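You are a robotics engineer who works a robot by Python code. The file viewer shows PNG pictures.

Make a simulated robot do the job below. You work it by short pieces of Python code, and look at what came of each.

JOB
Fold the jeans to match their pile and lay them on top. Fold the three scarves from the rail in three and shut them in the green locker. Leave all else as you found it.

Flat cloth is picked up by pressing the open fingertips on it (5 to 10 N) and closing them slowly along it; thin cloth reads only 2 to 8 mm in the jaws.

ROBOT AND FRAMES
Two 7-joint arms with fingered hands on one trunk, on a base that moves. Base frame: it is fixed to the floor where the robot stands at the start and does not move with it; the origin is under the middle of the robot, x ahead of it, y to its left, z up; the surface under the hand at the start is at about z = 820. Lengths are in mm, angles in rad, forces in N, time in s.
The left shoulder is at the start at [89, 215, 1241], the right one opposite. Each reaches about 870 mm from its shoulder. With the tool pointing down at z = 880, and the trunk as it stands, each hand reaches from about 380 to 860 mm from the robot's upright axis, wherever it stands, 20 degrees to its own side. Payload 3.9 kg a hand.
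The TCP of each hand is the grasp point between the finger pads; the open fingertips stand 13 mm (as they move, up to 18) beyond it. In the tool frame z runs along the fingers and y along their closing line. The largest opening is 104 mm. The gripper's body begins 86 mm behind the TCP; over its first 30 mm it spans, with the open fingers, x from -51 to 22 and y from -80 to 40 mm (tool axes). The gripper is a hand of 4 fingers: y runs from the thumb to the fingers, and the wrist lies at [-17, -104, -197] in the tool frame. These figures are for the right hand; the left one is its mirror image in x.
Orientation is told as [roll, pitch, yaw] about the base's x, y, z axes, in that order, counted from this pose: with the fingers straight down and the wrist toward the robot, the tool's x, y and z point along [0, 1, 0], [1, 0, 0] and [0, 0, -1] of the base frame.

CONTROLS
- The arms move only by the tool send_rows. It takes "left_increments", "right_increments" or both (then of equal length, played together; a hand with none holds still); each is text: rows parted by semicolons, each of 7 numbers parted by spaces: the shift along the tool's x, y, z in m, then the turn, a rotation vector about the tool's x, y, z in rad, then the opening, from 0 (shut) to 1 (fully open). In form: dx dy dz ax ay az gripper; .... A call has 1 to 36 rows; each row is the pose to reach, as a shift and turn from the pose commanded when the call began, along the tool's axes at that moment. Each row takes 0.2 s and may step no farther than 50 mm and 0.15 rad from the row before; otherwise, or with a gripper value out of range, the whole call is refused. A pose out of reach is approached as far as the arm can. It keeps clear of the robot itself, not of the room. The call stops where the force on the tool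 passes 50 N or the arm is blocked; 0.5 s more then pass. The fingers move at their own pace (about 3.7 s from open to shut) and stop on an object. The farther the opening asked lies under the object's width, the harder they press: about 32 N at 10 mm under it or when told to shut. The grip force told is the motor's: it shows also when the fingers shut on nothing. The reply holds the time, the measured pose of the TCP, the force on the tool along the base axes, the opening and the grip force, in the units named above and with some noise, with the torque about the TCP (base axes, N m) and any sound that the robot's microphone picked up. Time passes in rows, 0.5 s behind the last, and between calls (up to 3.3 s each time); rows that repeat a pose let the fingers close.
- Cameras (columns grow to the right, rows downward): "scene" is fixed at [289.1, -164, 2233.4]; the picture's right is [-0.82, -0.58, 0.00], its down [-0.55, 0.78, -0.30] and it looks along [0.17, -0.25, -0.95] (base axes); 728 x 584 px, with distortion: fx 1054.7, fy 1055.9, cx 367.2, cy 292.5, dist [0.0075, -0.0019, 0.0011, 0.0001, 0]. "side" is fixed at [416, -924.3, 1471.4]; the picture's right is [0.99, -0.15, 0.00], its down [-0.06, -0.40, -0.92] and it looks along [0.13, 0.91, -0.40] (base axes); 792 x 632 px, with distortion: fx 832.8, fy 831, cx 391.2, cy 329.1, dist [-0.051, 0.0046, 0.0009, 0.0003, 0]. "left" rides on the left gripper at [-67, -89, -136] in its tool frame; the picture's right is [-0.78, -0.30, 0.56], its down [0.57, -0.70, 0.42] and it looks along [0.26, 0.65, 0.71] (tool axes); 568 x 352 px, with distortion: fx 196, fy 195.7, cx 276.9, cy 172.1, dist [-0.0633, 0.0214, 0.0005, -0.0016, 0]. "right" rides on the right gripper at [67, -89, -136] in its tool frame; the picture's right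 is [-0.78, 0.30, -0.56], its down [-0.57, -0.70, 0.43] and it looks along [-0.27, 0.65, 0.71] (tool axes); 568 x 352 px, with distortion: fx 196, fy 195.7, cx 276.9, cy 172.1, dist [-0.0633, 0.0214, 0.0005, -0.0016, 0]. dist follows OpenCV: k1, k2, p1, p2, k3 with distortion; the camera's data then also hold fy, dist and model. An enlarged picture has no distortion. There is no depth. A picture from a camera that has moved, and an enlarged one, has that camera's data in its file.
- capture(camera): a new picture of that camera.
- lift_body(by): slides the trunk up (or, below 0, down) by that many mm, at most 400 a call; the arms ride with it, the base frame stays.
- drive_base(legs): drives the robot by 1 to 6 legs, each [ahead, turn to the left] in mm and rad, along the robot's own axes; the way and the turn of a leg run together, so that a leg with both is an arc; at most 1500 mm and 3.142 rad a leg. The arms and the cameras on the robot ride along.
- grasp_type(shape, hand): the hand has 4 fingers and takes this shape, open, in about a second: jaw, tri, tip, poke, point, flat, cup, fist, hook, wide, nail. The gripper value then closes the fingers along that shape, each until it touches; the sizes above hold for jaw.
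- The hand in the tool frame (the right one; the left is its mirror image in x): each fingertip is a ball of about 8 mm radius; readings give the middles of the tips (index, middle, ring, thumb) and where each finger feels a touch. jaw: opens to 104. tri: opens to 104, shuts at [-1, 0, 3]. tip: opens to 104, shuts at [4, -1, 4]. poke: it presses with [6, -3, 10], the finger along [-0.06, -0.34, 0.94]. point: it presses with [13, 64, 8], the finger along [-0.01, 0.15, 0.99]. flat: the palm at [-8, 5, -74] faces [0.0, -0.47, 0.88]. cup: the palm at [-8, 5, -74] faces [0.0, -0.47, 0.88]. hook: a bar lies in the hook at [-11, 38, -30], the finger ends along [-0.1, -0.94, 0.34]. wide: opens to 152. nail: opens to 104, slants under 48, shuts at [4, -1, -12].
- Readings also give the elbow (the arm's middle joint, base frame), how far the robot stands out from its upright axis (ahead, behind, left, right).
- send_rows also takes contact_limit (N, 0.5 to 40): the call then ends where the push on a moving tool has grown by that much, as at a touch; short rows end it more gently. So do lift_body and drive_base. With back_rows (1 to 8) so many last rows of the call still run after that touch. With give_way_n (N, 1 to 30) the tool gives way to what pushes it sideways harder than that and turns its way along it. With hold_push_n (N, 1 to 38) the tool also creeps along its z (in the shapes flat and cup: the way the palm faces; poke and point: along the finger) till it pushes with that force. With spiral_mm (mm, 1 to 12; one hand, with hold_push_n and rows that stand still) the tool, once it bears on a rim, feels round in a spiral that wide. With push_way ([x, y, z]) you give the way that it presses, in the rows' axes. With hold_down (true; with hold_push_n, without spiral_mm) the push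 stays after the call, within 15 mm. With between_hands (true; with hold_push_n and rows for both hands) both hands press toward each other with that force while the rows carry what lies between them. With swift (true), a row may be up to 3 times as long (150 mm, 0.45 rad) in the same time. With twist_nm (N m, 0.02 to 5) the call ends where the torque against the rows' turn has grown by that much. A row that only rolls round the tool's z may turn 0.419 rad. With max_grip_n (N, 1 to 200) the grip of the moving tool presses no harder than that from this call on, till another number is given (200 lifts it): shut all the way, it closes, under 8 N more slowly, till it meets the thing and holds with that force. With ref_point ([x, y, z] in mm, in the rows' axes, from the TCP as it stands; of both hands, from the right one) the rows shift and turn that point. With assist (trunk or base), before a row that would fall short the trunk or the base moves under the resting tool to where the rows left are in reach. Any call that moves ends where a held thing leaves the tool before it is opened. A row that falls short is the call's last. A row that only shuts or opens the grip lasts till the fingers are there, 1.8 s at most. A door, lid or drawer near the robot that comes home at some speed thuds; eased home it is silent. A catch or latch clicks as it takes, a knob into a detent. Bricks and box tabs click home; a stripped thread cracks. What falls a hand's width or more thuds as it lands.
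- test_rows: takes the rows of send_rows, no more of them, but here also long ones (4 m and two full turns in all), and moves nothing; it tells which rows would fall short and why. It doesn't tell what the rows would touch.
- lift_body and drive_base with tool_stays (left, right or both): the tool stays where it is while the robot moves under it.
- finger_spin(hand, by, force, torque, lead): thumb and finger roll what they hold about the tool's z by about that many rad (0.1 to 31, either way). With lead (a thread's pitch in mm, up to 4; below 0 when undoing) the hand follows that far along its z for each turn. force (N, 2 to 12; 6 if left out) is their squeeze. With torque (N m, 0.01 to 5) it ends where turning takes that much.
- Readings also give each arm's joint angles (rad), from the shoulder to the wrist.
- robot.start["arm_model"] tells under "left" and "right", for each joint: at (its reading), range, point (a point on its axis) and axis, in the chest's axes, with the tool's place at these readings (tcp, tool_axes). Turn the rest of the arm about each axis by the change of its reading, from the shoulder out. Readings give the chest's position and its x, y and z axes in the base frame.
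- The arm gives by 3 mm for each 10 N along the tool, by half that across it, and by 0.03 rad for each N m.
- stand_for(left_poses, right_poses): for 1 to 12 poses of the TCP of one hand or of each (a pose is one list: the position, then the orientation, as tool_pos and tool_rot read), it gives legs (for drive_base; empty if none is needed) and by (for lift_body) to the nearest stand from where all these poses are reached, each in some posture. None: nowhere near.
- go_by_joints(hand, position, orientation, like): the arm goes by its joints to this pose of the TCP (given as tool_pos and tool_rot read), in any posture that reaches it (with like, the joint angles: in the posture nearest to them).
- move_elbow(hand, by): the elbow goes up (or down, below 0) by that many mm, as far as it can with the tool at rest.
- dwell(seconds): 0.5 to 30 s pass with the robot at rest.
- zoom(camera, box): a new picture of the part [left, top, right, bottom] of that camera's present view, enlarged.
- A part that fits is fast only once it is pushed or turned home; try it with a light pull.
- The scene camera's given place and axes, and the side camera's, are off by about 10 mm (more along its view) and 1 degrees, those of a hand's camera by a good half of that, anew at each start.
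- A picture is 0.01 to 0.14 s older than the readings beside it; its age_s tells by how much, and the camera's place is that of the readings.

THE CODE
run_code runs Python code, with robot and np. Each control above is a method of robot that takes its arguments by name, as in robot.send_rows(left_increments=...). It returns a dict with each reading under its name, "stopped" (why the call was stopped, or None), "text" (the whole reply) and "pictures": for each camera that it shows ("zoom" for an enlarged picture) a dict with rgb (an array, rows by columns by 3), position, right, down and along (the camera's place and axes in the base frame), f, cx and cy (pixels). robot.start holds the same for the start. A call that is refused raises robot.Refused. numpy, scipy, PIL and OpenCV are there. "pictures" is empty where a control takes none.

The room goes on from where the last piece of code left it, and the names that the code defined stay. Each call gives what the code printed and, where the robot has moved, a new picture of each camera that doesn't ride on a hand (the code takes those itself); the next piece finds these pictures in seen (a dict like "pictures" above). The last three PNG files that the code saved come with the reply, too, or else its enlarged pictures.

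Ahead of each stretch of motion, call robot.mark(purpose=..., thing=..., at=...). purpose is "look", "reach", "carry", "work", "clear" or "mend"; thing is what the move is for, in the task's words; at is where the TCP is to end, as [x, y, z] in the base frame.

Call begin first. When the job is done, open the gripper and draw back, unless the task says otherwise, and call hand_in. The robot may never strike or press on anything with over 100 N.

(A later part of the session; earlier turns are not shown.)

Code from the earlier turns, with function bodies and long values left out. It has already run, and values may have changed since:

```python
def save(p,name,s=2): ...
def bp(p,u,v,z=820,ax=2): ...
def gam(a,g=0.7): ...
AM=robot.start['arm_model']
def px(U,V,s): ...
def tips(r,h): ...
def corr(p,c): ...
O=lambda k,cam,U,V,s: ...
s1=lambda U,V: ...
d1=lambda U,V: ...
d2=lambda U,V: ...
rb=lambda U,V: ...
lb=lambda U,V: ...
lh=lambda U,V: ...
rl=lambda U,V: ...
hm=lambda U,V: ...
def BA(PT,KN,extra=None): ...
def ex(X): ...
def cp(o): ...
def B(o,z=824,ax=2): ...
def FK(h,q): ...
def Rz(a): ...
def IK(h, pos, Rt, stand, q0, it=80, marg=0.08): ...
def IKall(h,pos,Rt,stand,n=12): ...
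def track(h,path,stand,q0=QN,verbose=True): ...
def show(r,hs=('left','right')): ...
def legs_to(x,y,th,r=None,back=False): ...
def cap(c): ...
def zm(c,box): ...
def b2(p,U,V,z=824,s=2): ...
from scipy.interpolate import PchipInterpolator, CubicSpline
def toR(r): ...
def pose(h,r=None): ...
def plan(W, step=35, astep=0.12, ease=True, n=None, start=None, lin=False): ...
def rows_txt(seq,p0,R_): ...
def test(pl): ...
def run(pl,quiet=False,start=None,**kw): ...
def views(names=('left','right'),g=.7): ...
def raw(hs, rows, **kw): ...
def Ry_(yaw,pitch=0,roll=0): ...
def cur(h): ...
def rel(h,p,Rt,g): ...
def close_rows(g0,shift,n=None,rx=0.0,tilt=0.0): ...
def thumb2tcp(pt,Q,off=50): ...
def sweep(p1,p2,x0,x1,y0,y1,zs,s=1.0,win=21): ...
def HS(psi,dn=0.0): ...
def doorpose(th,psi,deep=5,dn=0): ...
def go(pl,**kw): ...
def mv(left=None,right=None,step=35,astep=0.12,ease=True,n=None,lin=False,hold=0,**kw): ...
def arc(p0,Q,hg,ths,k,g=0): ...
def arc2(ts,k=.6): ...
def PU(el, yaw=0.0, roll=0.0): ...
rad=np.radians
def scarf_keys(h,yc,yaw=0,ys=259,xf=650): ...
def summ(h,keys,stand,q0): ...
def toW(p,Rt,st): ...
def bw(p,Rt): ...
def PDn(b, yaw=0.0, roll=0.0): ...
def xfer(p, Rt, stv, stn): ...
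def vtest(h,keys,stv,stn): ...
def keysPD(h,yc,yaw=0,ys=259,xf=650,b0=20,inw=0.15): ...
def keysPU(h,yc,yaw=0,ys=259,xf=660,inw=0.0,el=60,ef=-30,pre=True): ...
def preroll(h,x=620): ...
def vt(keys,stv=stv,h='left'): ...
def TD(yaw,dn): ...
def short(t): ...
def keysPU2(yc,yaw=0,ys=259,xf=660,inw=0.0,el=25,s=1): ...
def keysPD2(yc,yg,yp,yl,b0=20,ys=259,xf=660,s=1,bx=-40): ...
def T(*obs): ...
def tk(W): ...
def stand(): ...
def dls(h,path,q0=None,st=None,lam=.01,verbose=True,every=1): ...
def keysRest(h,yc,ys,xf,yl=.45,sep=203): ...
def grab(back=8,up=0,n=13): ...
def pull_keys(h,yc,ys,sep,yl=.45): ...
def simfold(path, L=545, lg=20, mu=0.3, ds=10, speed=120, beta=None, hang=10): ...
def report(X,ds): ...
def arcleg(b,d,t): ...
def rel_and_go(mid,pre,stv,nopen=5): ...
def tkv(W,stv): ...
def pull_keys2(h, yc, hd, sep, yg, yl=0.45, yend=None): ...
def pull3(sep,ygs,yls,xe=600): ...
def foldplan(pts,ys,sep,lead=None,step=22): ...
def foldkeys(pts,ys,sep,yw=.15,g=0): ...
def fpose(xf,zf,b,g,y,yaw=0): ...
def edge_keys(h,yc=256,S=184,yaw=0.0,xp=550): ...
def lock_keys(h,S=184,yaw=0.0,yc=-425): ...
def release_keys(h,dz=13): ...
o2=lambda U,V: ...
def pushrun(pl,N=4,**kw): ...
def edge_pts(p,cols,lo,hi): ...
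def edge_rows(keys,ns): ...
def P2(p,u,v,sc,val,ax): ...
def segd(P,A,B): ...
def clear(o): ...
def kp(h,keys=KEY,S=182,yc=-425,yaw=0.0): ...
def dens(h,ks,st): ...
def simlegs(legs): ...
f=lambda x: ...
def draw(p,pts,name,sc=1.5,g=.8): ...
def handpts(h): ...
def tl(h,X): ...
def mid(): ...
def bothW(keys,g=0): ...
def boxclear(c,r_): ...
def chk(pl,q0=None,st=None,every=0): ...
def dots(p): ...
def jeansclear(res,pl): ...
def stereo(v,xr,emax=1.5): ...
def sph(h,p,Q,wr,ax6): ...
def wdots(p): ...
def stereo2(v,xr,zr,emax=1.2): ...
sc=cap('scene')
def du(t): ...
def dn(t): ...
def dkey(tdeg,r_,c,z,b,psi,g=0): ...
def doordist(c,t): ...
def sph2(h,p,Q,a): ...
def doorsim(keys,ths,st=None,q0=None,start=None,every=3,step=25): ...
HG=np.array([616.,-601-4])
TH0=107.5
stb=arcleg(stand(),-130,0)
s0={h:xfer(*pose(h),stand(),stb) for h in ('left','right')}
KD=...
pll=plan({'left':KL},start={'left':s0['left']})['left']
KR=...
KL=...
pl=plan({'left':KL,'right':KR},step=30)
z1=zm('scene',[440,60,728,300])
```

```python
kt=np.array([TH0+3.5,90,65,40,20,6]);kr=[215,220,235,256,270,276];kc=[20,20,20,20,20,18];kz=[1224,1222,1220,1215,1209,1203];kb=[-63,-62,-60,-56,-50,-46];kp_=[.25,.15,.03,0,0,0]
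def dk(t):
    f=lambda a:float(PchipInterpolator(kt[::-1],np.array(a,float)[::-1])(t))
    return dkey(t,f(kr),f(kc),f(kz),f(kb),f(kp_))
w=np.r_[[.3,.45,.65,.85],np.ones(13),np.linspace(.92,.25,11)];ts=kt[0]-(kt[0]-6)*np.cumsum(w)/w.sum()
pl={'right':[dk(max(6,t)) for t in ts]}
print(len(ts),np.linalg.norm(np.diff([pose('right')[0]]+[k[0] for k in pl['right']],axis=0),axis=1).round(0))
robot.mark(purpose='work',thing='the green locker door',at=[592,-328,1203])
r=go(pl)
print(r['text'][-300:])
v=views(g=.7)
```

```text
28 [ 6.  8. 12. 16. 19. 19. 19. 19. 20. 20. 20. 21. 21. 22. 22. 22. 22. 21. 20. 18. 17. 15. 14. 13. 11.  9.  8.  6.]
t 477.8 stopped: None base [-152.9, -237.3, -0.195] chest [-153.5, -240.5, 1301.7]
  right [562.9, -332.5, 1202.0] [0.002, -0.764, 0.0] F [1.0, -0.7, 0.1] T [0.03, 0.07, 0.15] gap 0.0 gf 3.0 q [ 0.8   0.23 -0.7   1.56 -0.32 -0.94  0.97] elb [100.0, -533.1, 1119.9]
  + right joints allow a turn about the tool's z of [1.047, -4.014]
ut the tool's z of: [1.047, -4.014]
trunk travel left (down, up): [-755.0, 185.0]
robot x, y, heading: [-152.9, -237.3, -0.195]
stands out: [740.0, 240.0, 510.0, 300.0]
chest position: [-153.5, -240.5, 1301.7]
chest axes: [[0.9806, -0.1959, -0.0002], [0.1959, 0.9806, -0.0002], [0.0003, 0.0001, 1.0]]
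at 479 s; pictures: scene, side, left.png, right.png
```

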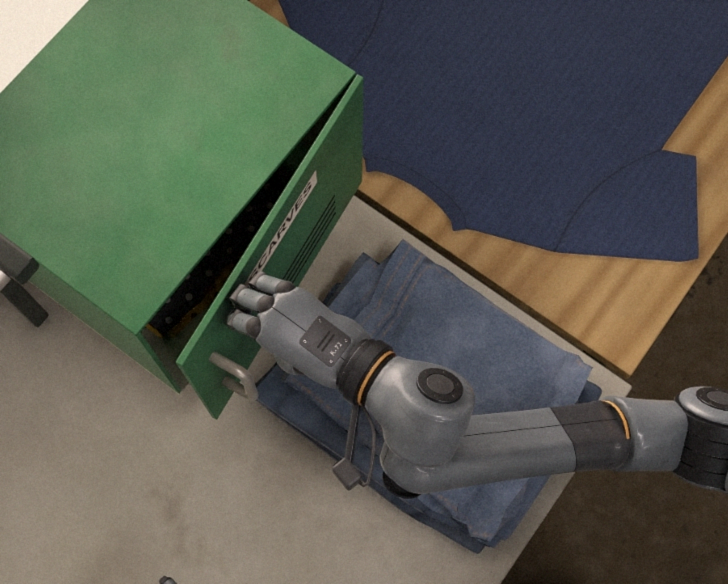

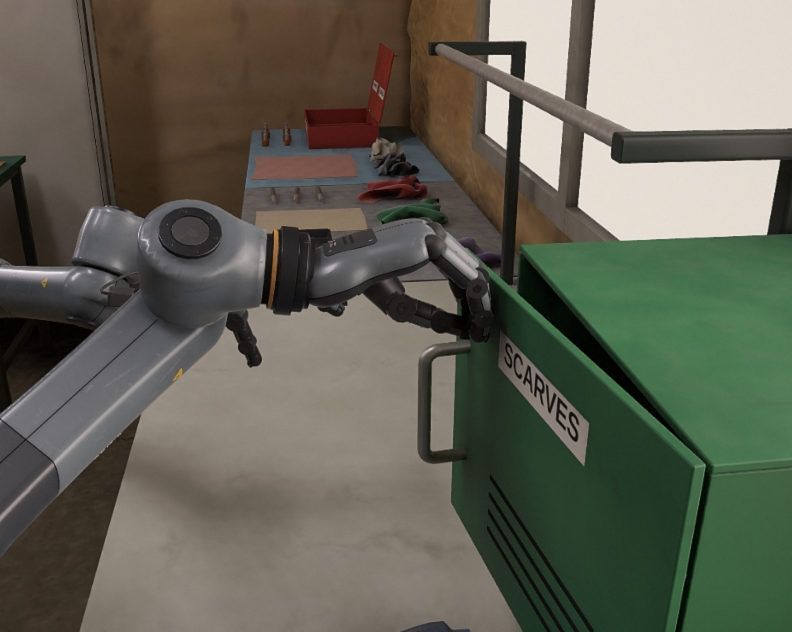

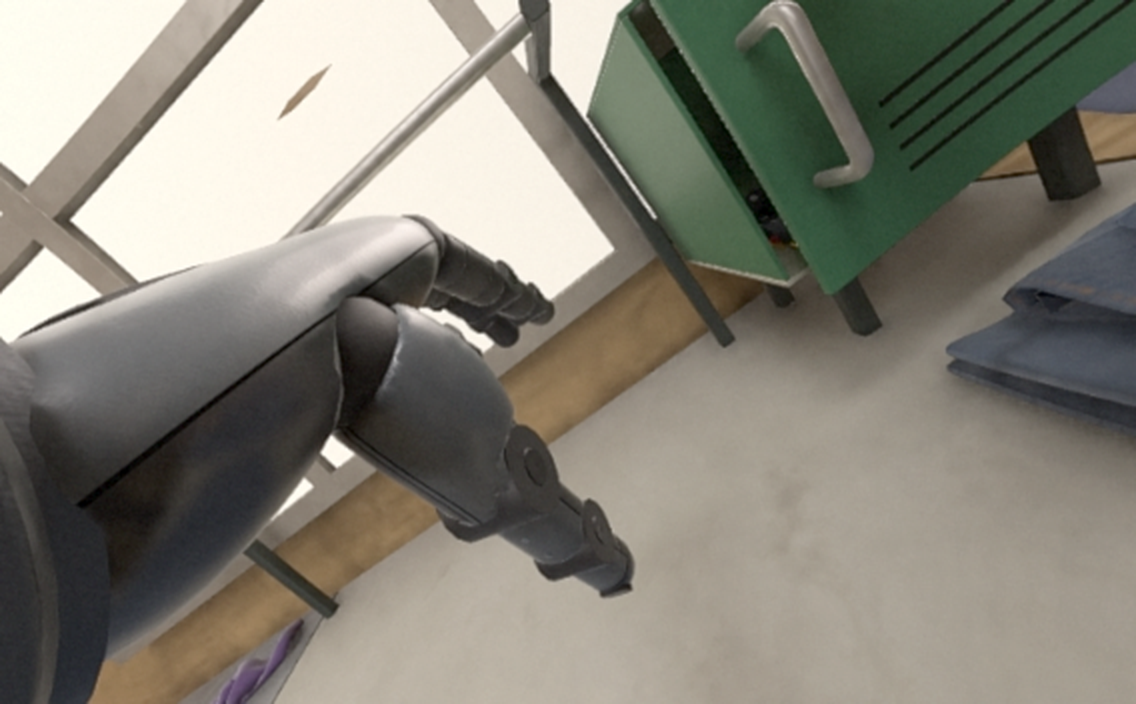

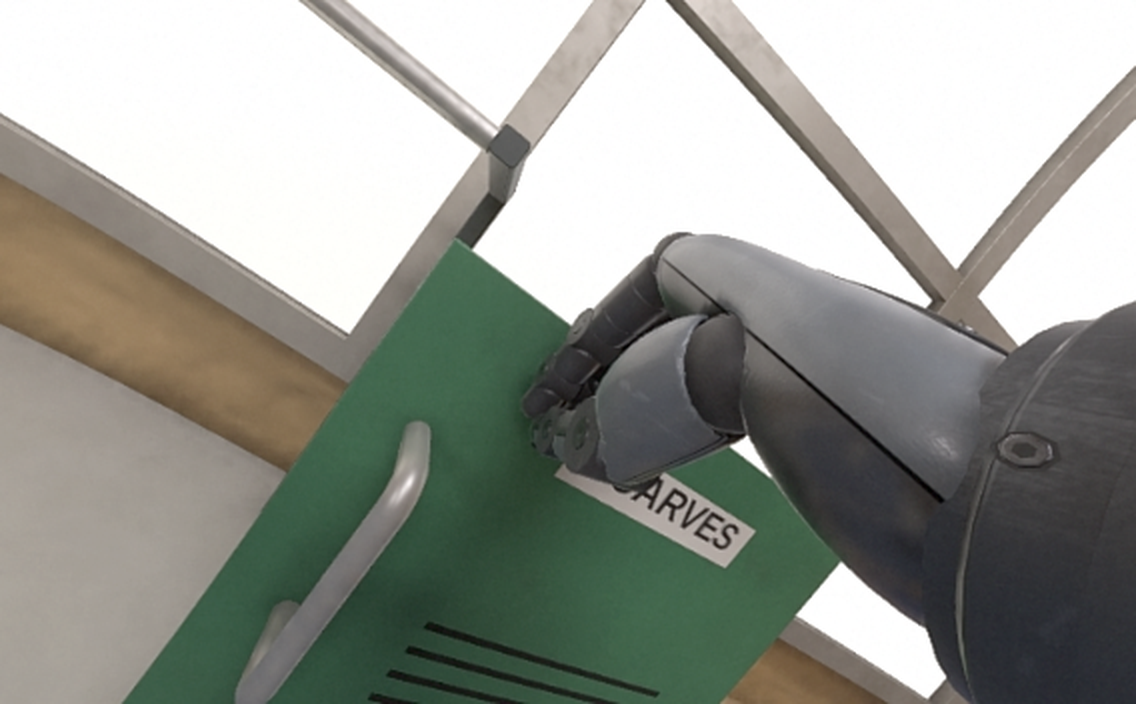

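```python
p,Q=pose('right')
ds=np.r_[5,10,15,20,25,28,31,34,37,40,43,46,49]
pl={'right':[(p+[d,.05*d,0],Q,0) for d in ds]}
r=go(pl,contact_limit=7)
print(r['text'])
z1=zm('scene',[100,40,420,420]);save(gam(z1['rgb'],.8),'a.png',1.5)
z2=zm('side',[440,220,792,632]);save(gam(z2['rgb'],.8),'b.png',1.3)
```

```text
t 483.7 stopped: stopped in row 12 (right hand): the force on the tool changed by as much as was asked; the commanded pose now lies on the row's line, as far along as the tool got base [-152.9, -237.3, -0.195] chest [-155.2, -240.6, 1301.5]
  right [600.9, -330.6, 1204.5] [0.004, -0.77, -0.003] F [-3.3, -1.2, 0.4] T [0.04, 0.03, 0.12] gap 0.0 gf 3.1 q [ 0.92  0.23 -0.73  1.37 -0.29 -0.86  1.06] elb [123.0, -529.0, 1148.0]
  + right_touch [None, [-11.5, 21.9, 1.0], None, None]
  + right joints allow a turn about the tool's z of [1.222, -1.047]
  + heard click
  + stopped in row 12 (right hand) the force on the tool changed by as much as was asked; the commanded pose now lies on the row's line, as far along as the tool got
t: 483.7
left_tool_pos: [430.1, -59.9, 1090.9]
left_tool_rot: [0.0, -0.616, -0.119]
left_ft_force: [0.0, 0.0, -0.2]
left_wrist_torque: [0.02, -0.03, 0.0]
left_finger_gap: 96.5
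left_grasp_force: 0.2
left_shape: jaw
left_fingertips: [[-11.6, 57.2, 3.9], [10.4, 59.9, 4.7], [34.7, 59.9, 0.1], [0.4, -60.2, 1.0]]
left_joint angles: [-0.239, 0.819, -0.202, 2.327, -0.199, -0.827, 0.974]
left_elbow: [-37.0, 174.0, 1099.8]
right_tool_pos: [600.9, -330.6, 1204.5]
right_tool_rot: [0.004, -0.77, -0.003]
right_ft_force: [-3.3, -1.2, 0.4]
right_wrist_torque: [0.04, 0.03, 0.12]
right_finger_gap: 0.0
right_grasp_force: 3.1
right_shape: jaw
right_fingertips: [[6.9, 4.4, 2.7], [-11.2, 2.0, 4.4], [-30.3, 3.8, 0.2], [-0.7, -6.3, 0.8]]
right_touch: [-, [-11.5, 21.9, 1.0], -, -]
right_joint angles: [0.92, 0.229, -0.733, 1.37, -0.29, -0.859, 1.056]
right_elbow: [123.0, -529.0, 1148.0]
right joints allow a turn about the tool's z of: [1.222, -1.047]
trunk travel left (down, up): [-754.0, 186.0]
robot x, y, heading: [-152.9, -237.3, -0.195]
stands out: [780.0, 240.0, 510.0, 300.0]
chest position: [-155.2, -240.6, 1301.5]
chest axes: [[0.9806, -0.196, 0.0011], [0.196, 0.9806, 0.0003], [-0.0011, -0.0001, 1.0]]
heard: click
stopped in row 12 (right hand): the force on the tool changed by as much as was asked; the commanded pose now lies on the row's line, as far along as the tool got
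at 485 s; pictures: scene, side, a.png, b.png
```

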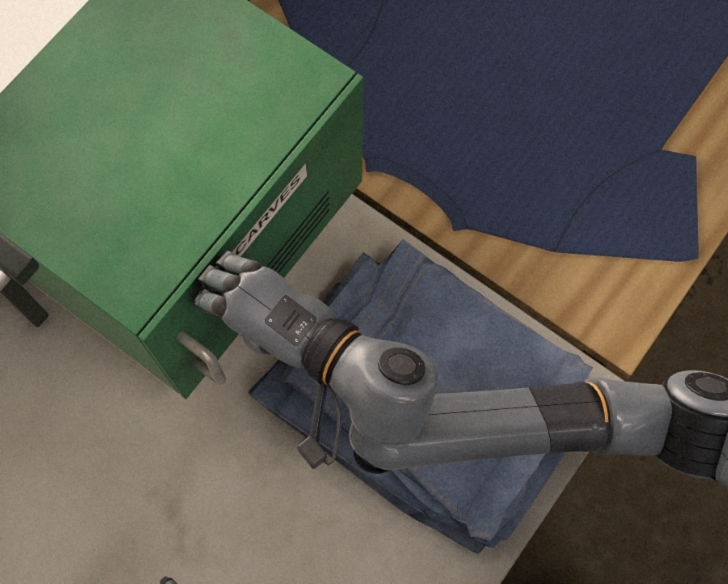

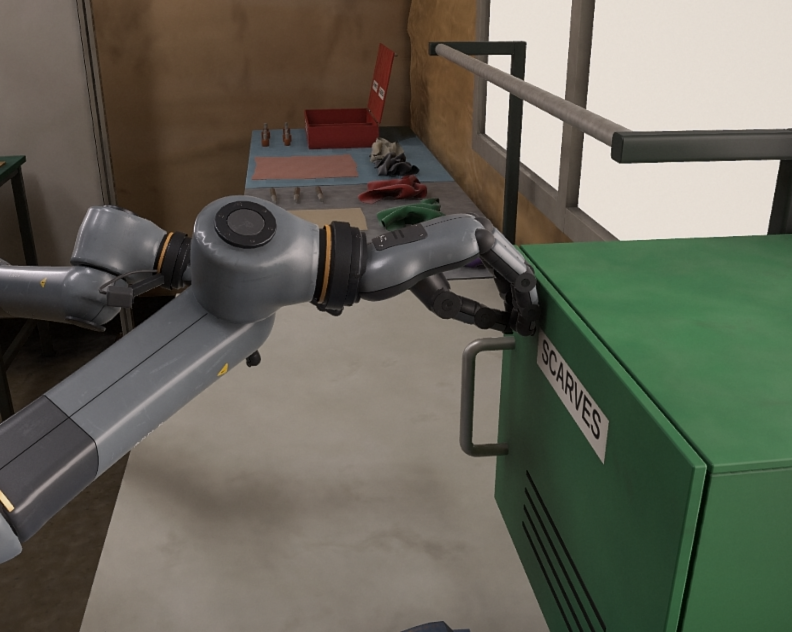

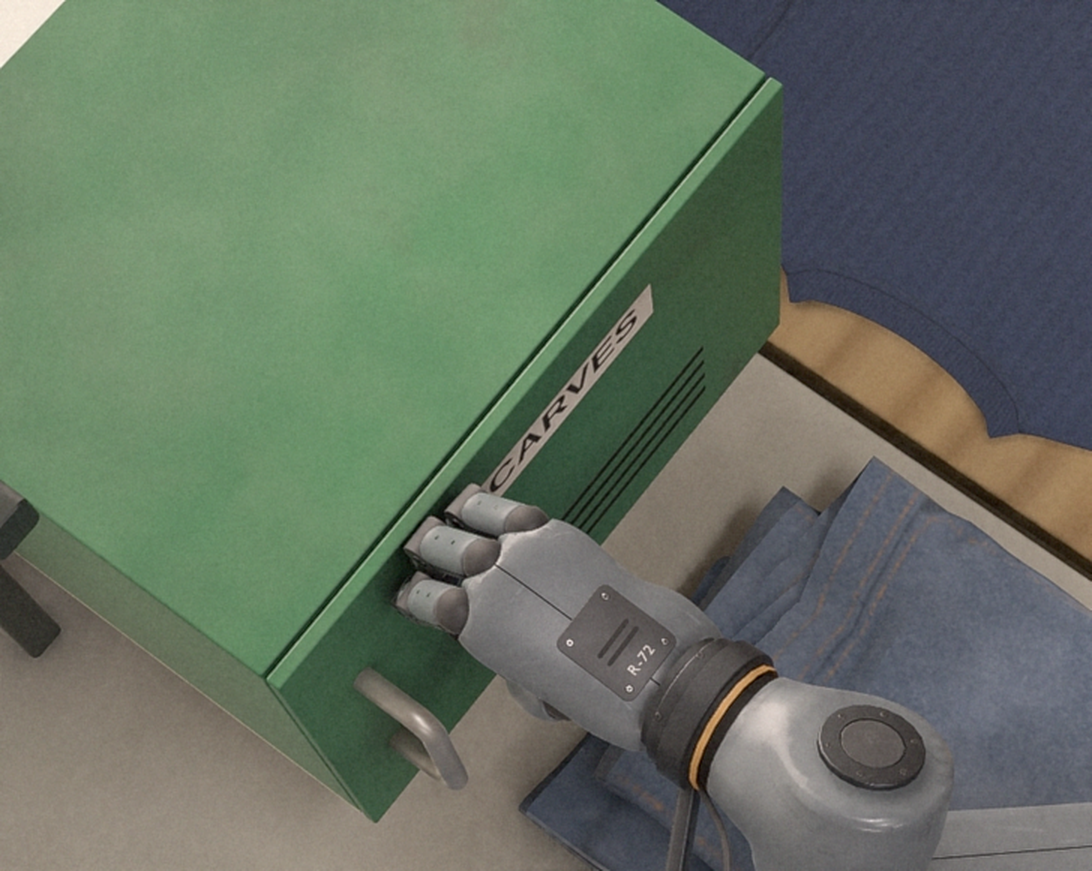

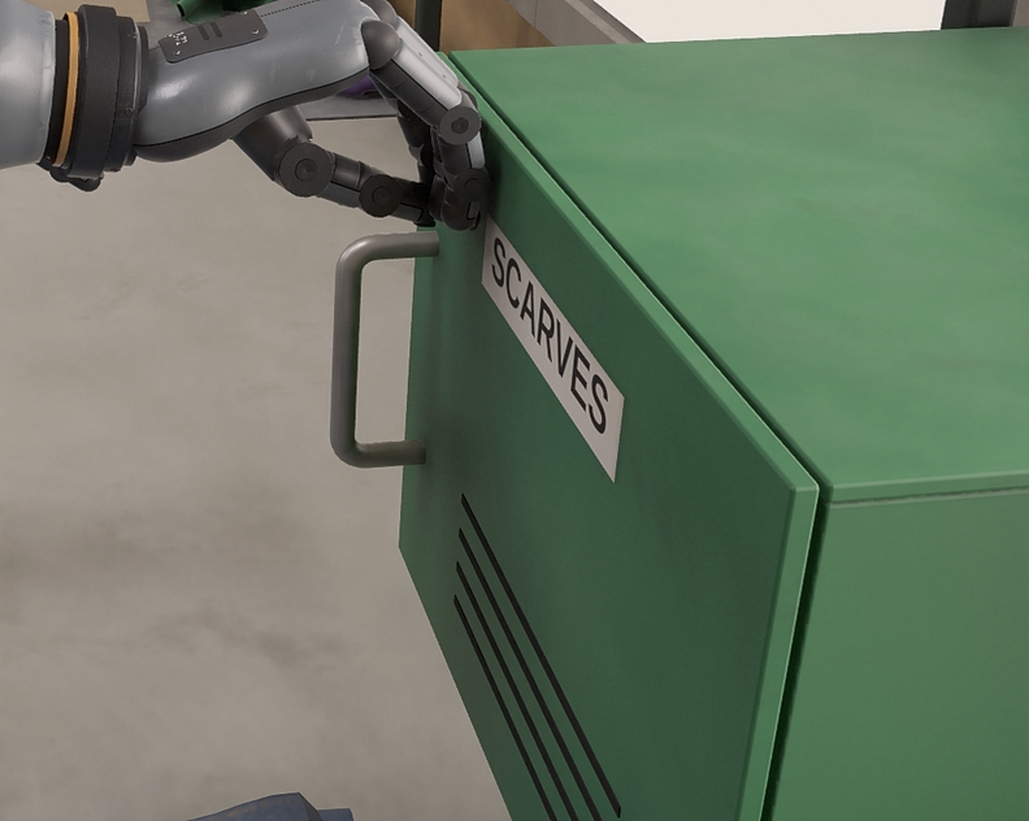

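```python
p,Q=pose('right')
pl=plan({'right':[(p+[-30,-3,0],Q,0),([480,-365,1195],PDn(rad(-48),-.05),1),([400,-420,1180],PDn(rad(-52),-.12),1)]},step=22)
robot.mark(purpose='clear',thing='the green locker door',at=[400,-420,1180])
r=go(pl)
s0_=robot.start['pictures']
a=cap('scene');b=cap('side')
save(np.hstack([s0_['scene']['rgb'],a['rgb']]),'a.png',1)
save(np.hstack([s0_['side']['rgb'],b['rgb']]),'b.png',1)
vv={c:cap(c) for c in ('left','right')};save(np.vstack([gam(vv[c]['rgb'],.7) for c in vv]),'c.png',1.5)
```

```text
t 488.0 stopped: None base [-152.9, -237.3, -0.195] chest [-153.8, -240.7, 1301.5]
  right [402.3, -420.2, 1179.1] [-0.005, -0.66, -0.108] F [1.1, -0.3, 0.6] T [0.03, 0.16, 0.06] gap 96.5 gf 0.0 q [ 0.43  0.51 -0.68  2.22 -0.29 -1.29  0.92] elb [-5.9, -614.0, 1075.9]
  + right joints allow a turn about the tool's z of [1.396, -5.411]
at 490 s; pictures: scene, side, a.png, b.png, c.png
```

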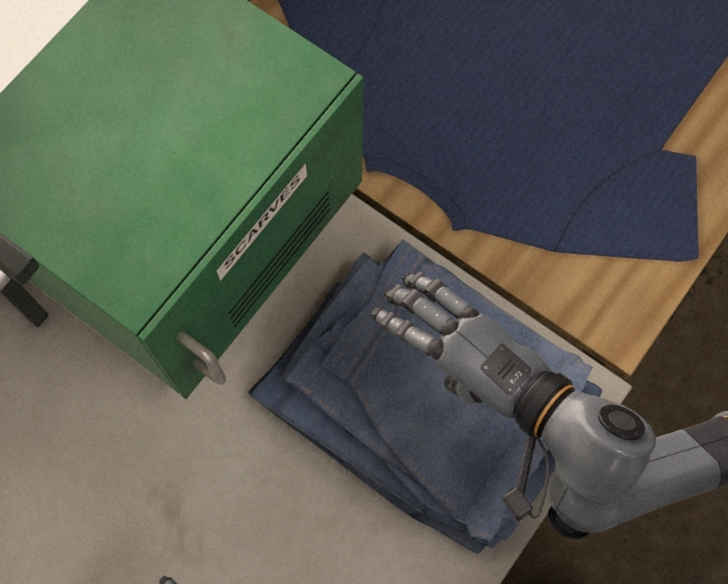

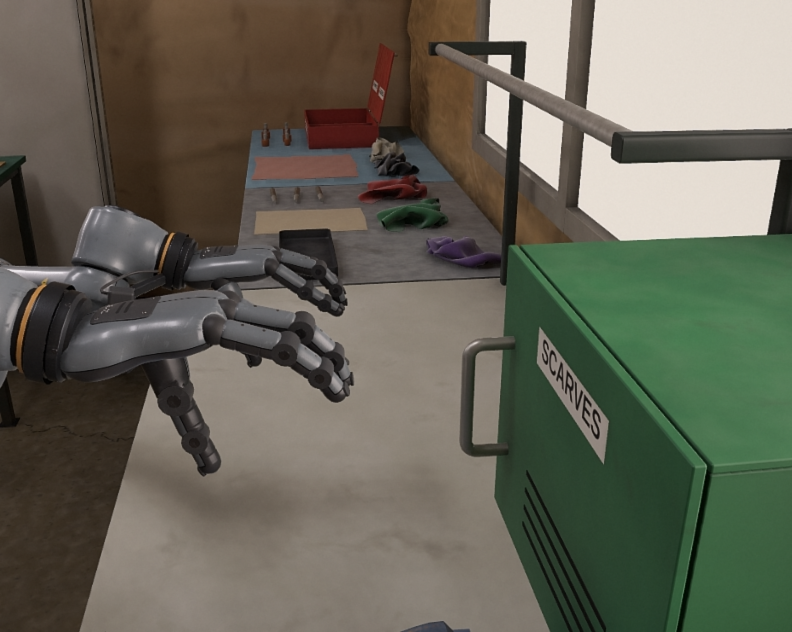

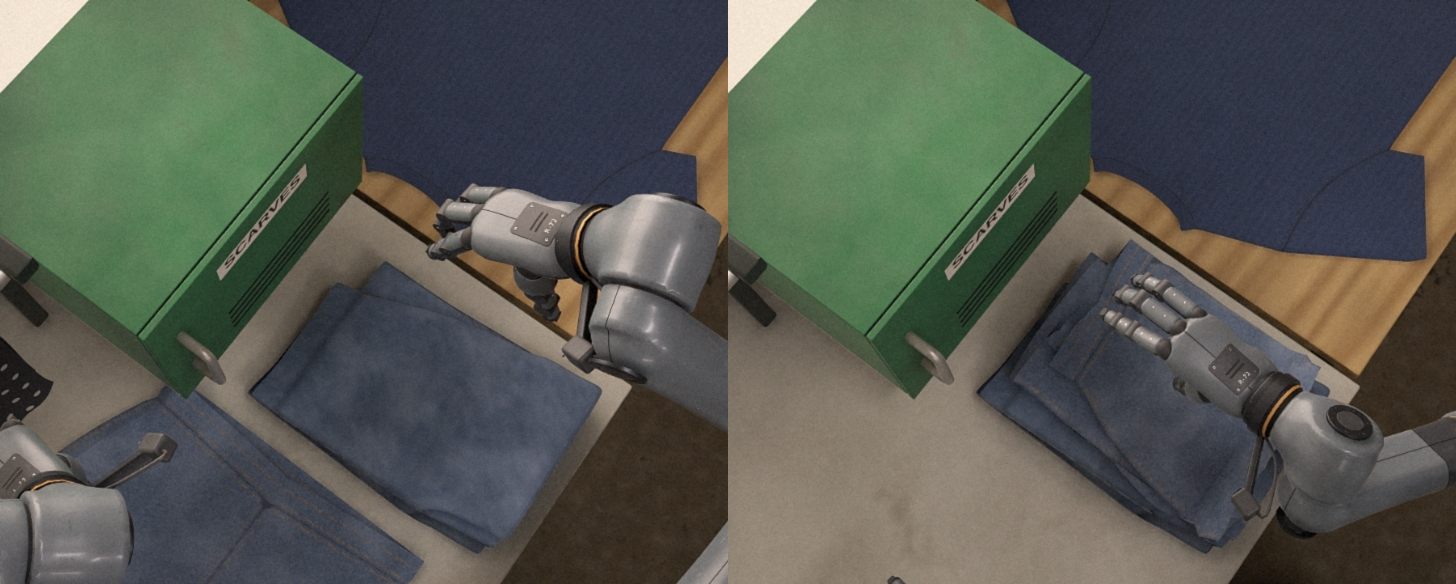

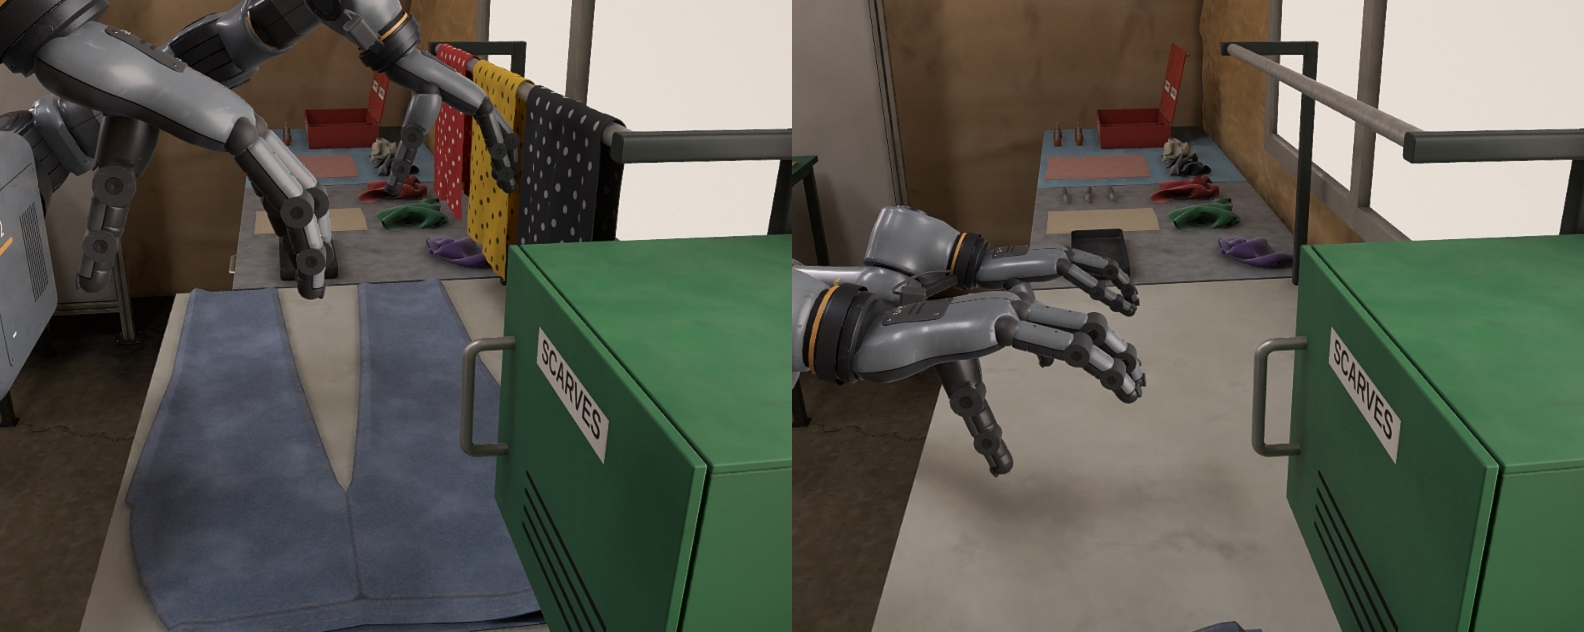

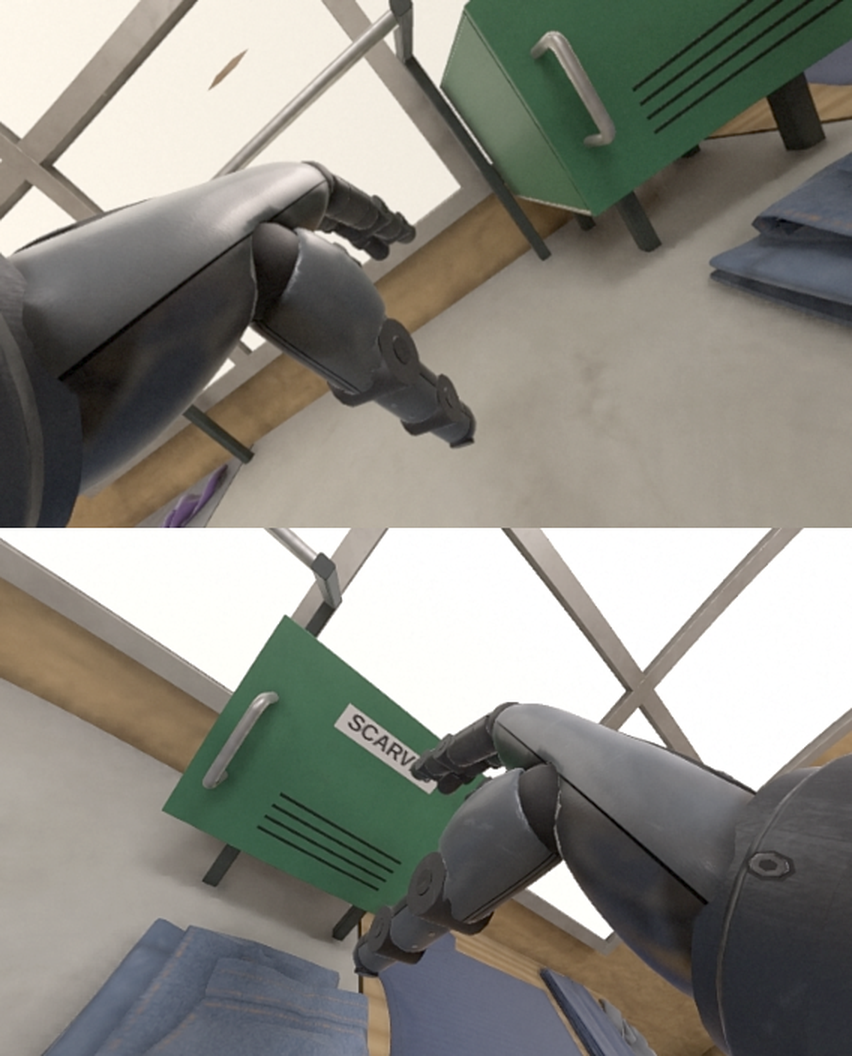

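Request:
hand_in()

```text
Handed in.
```

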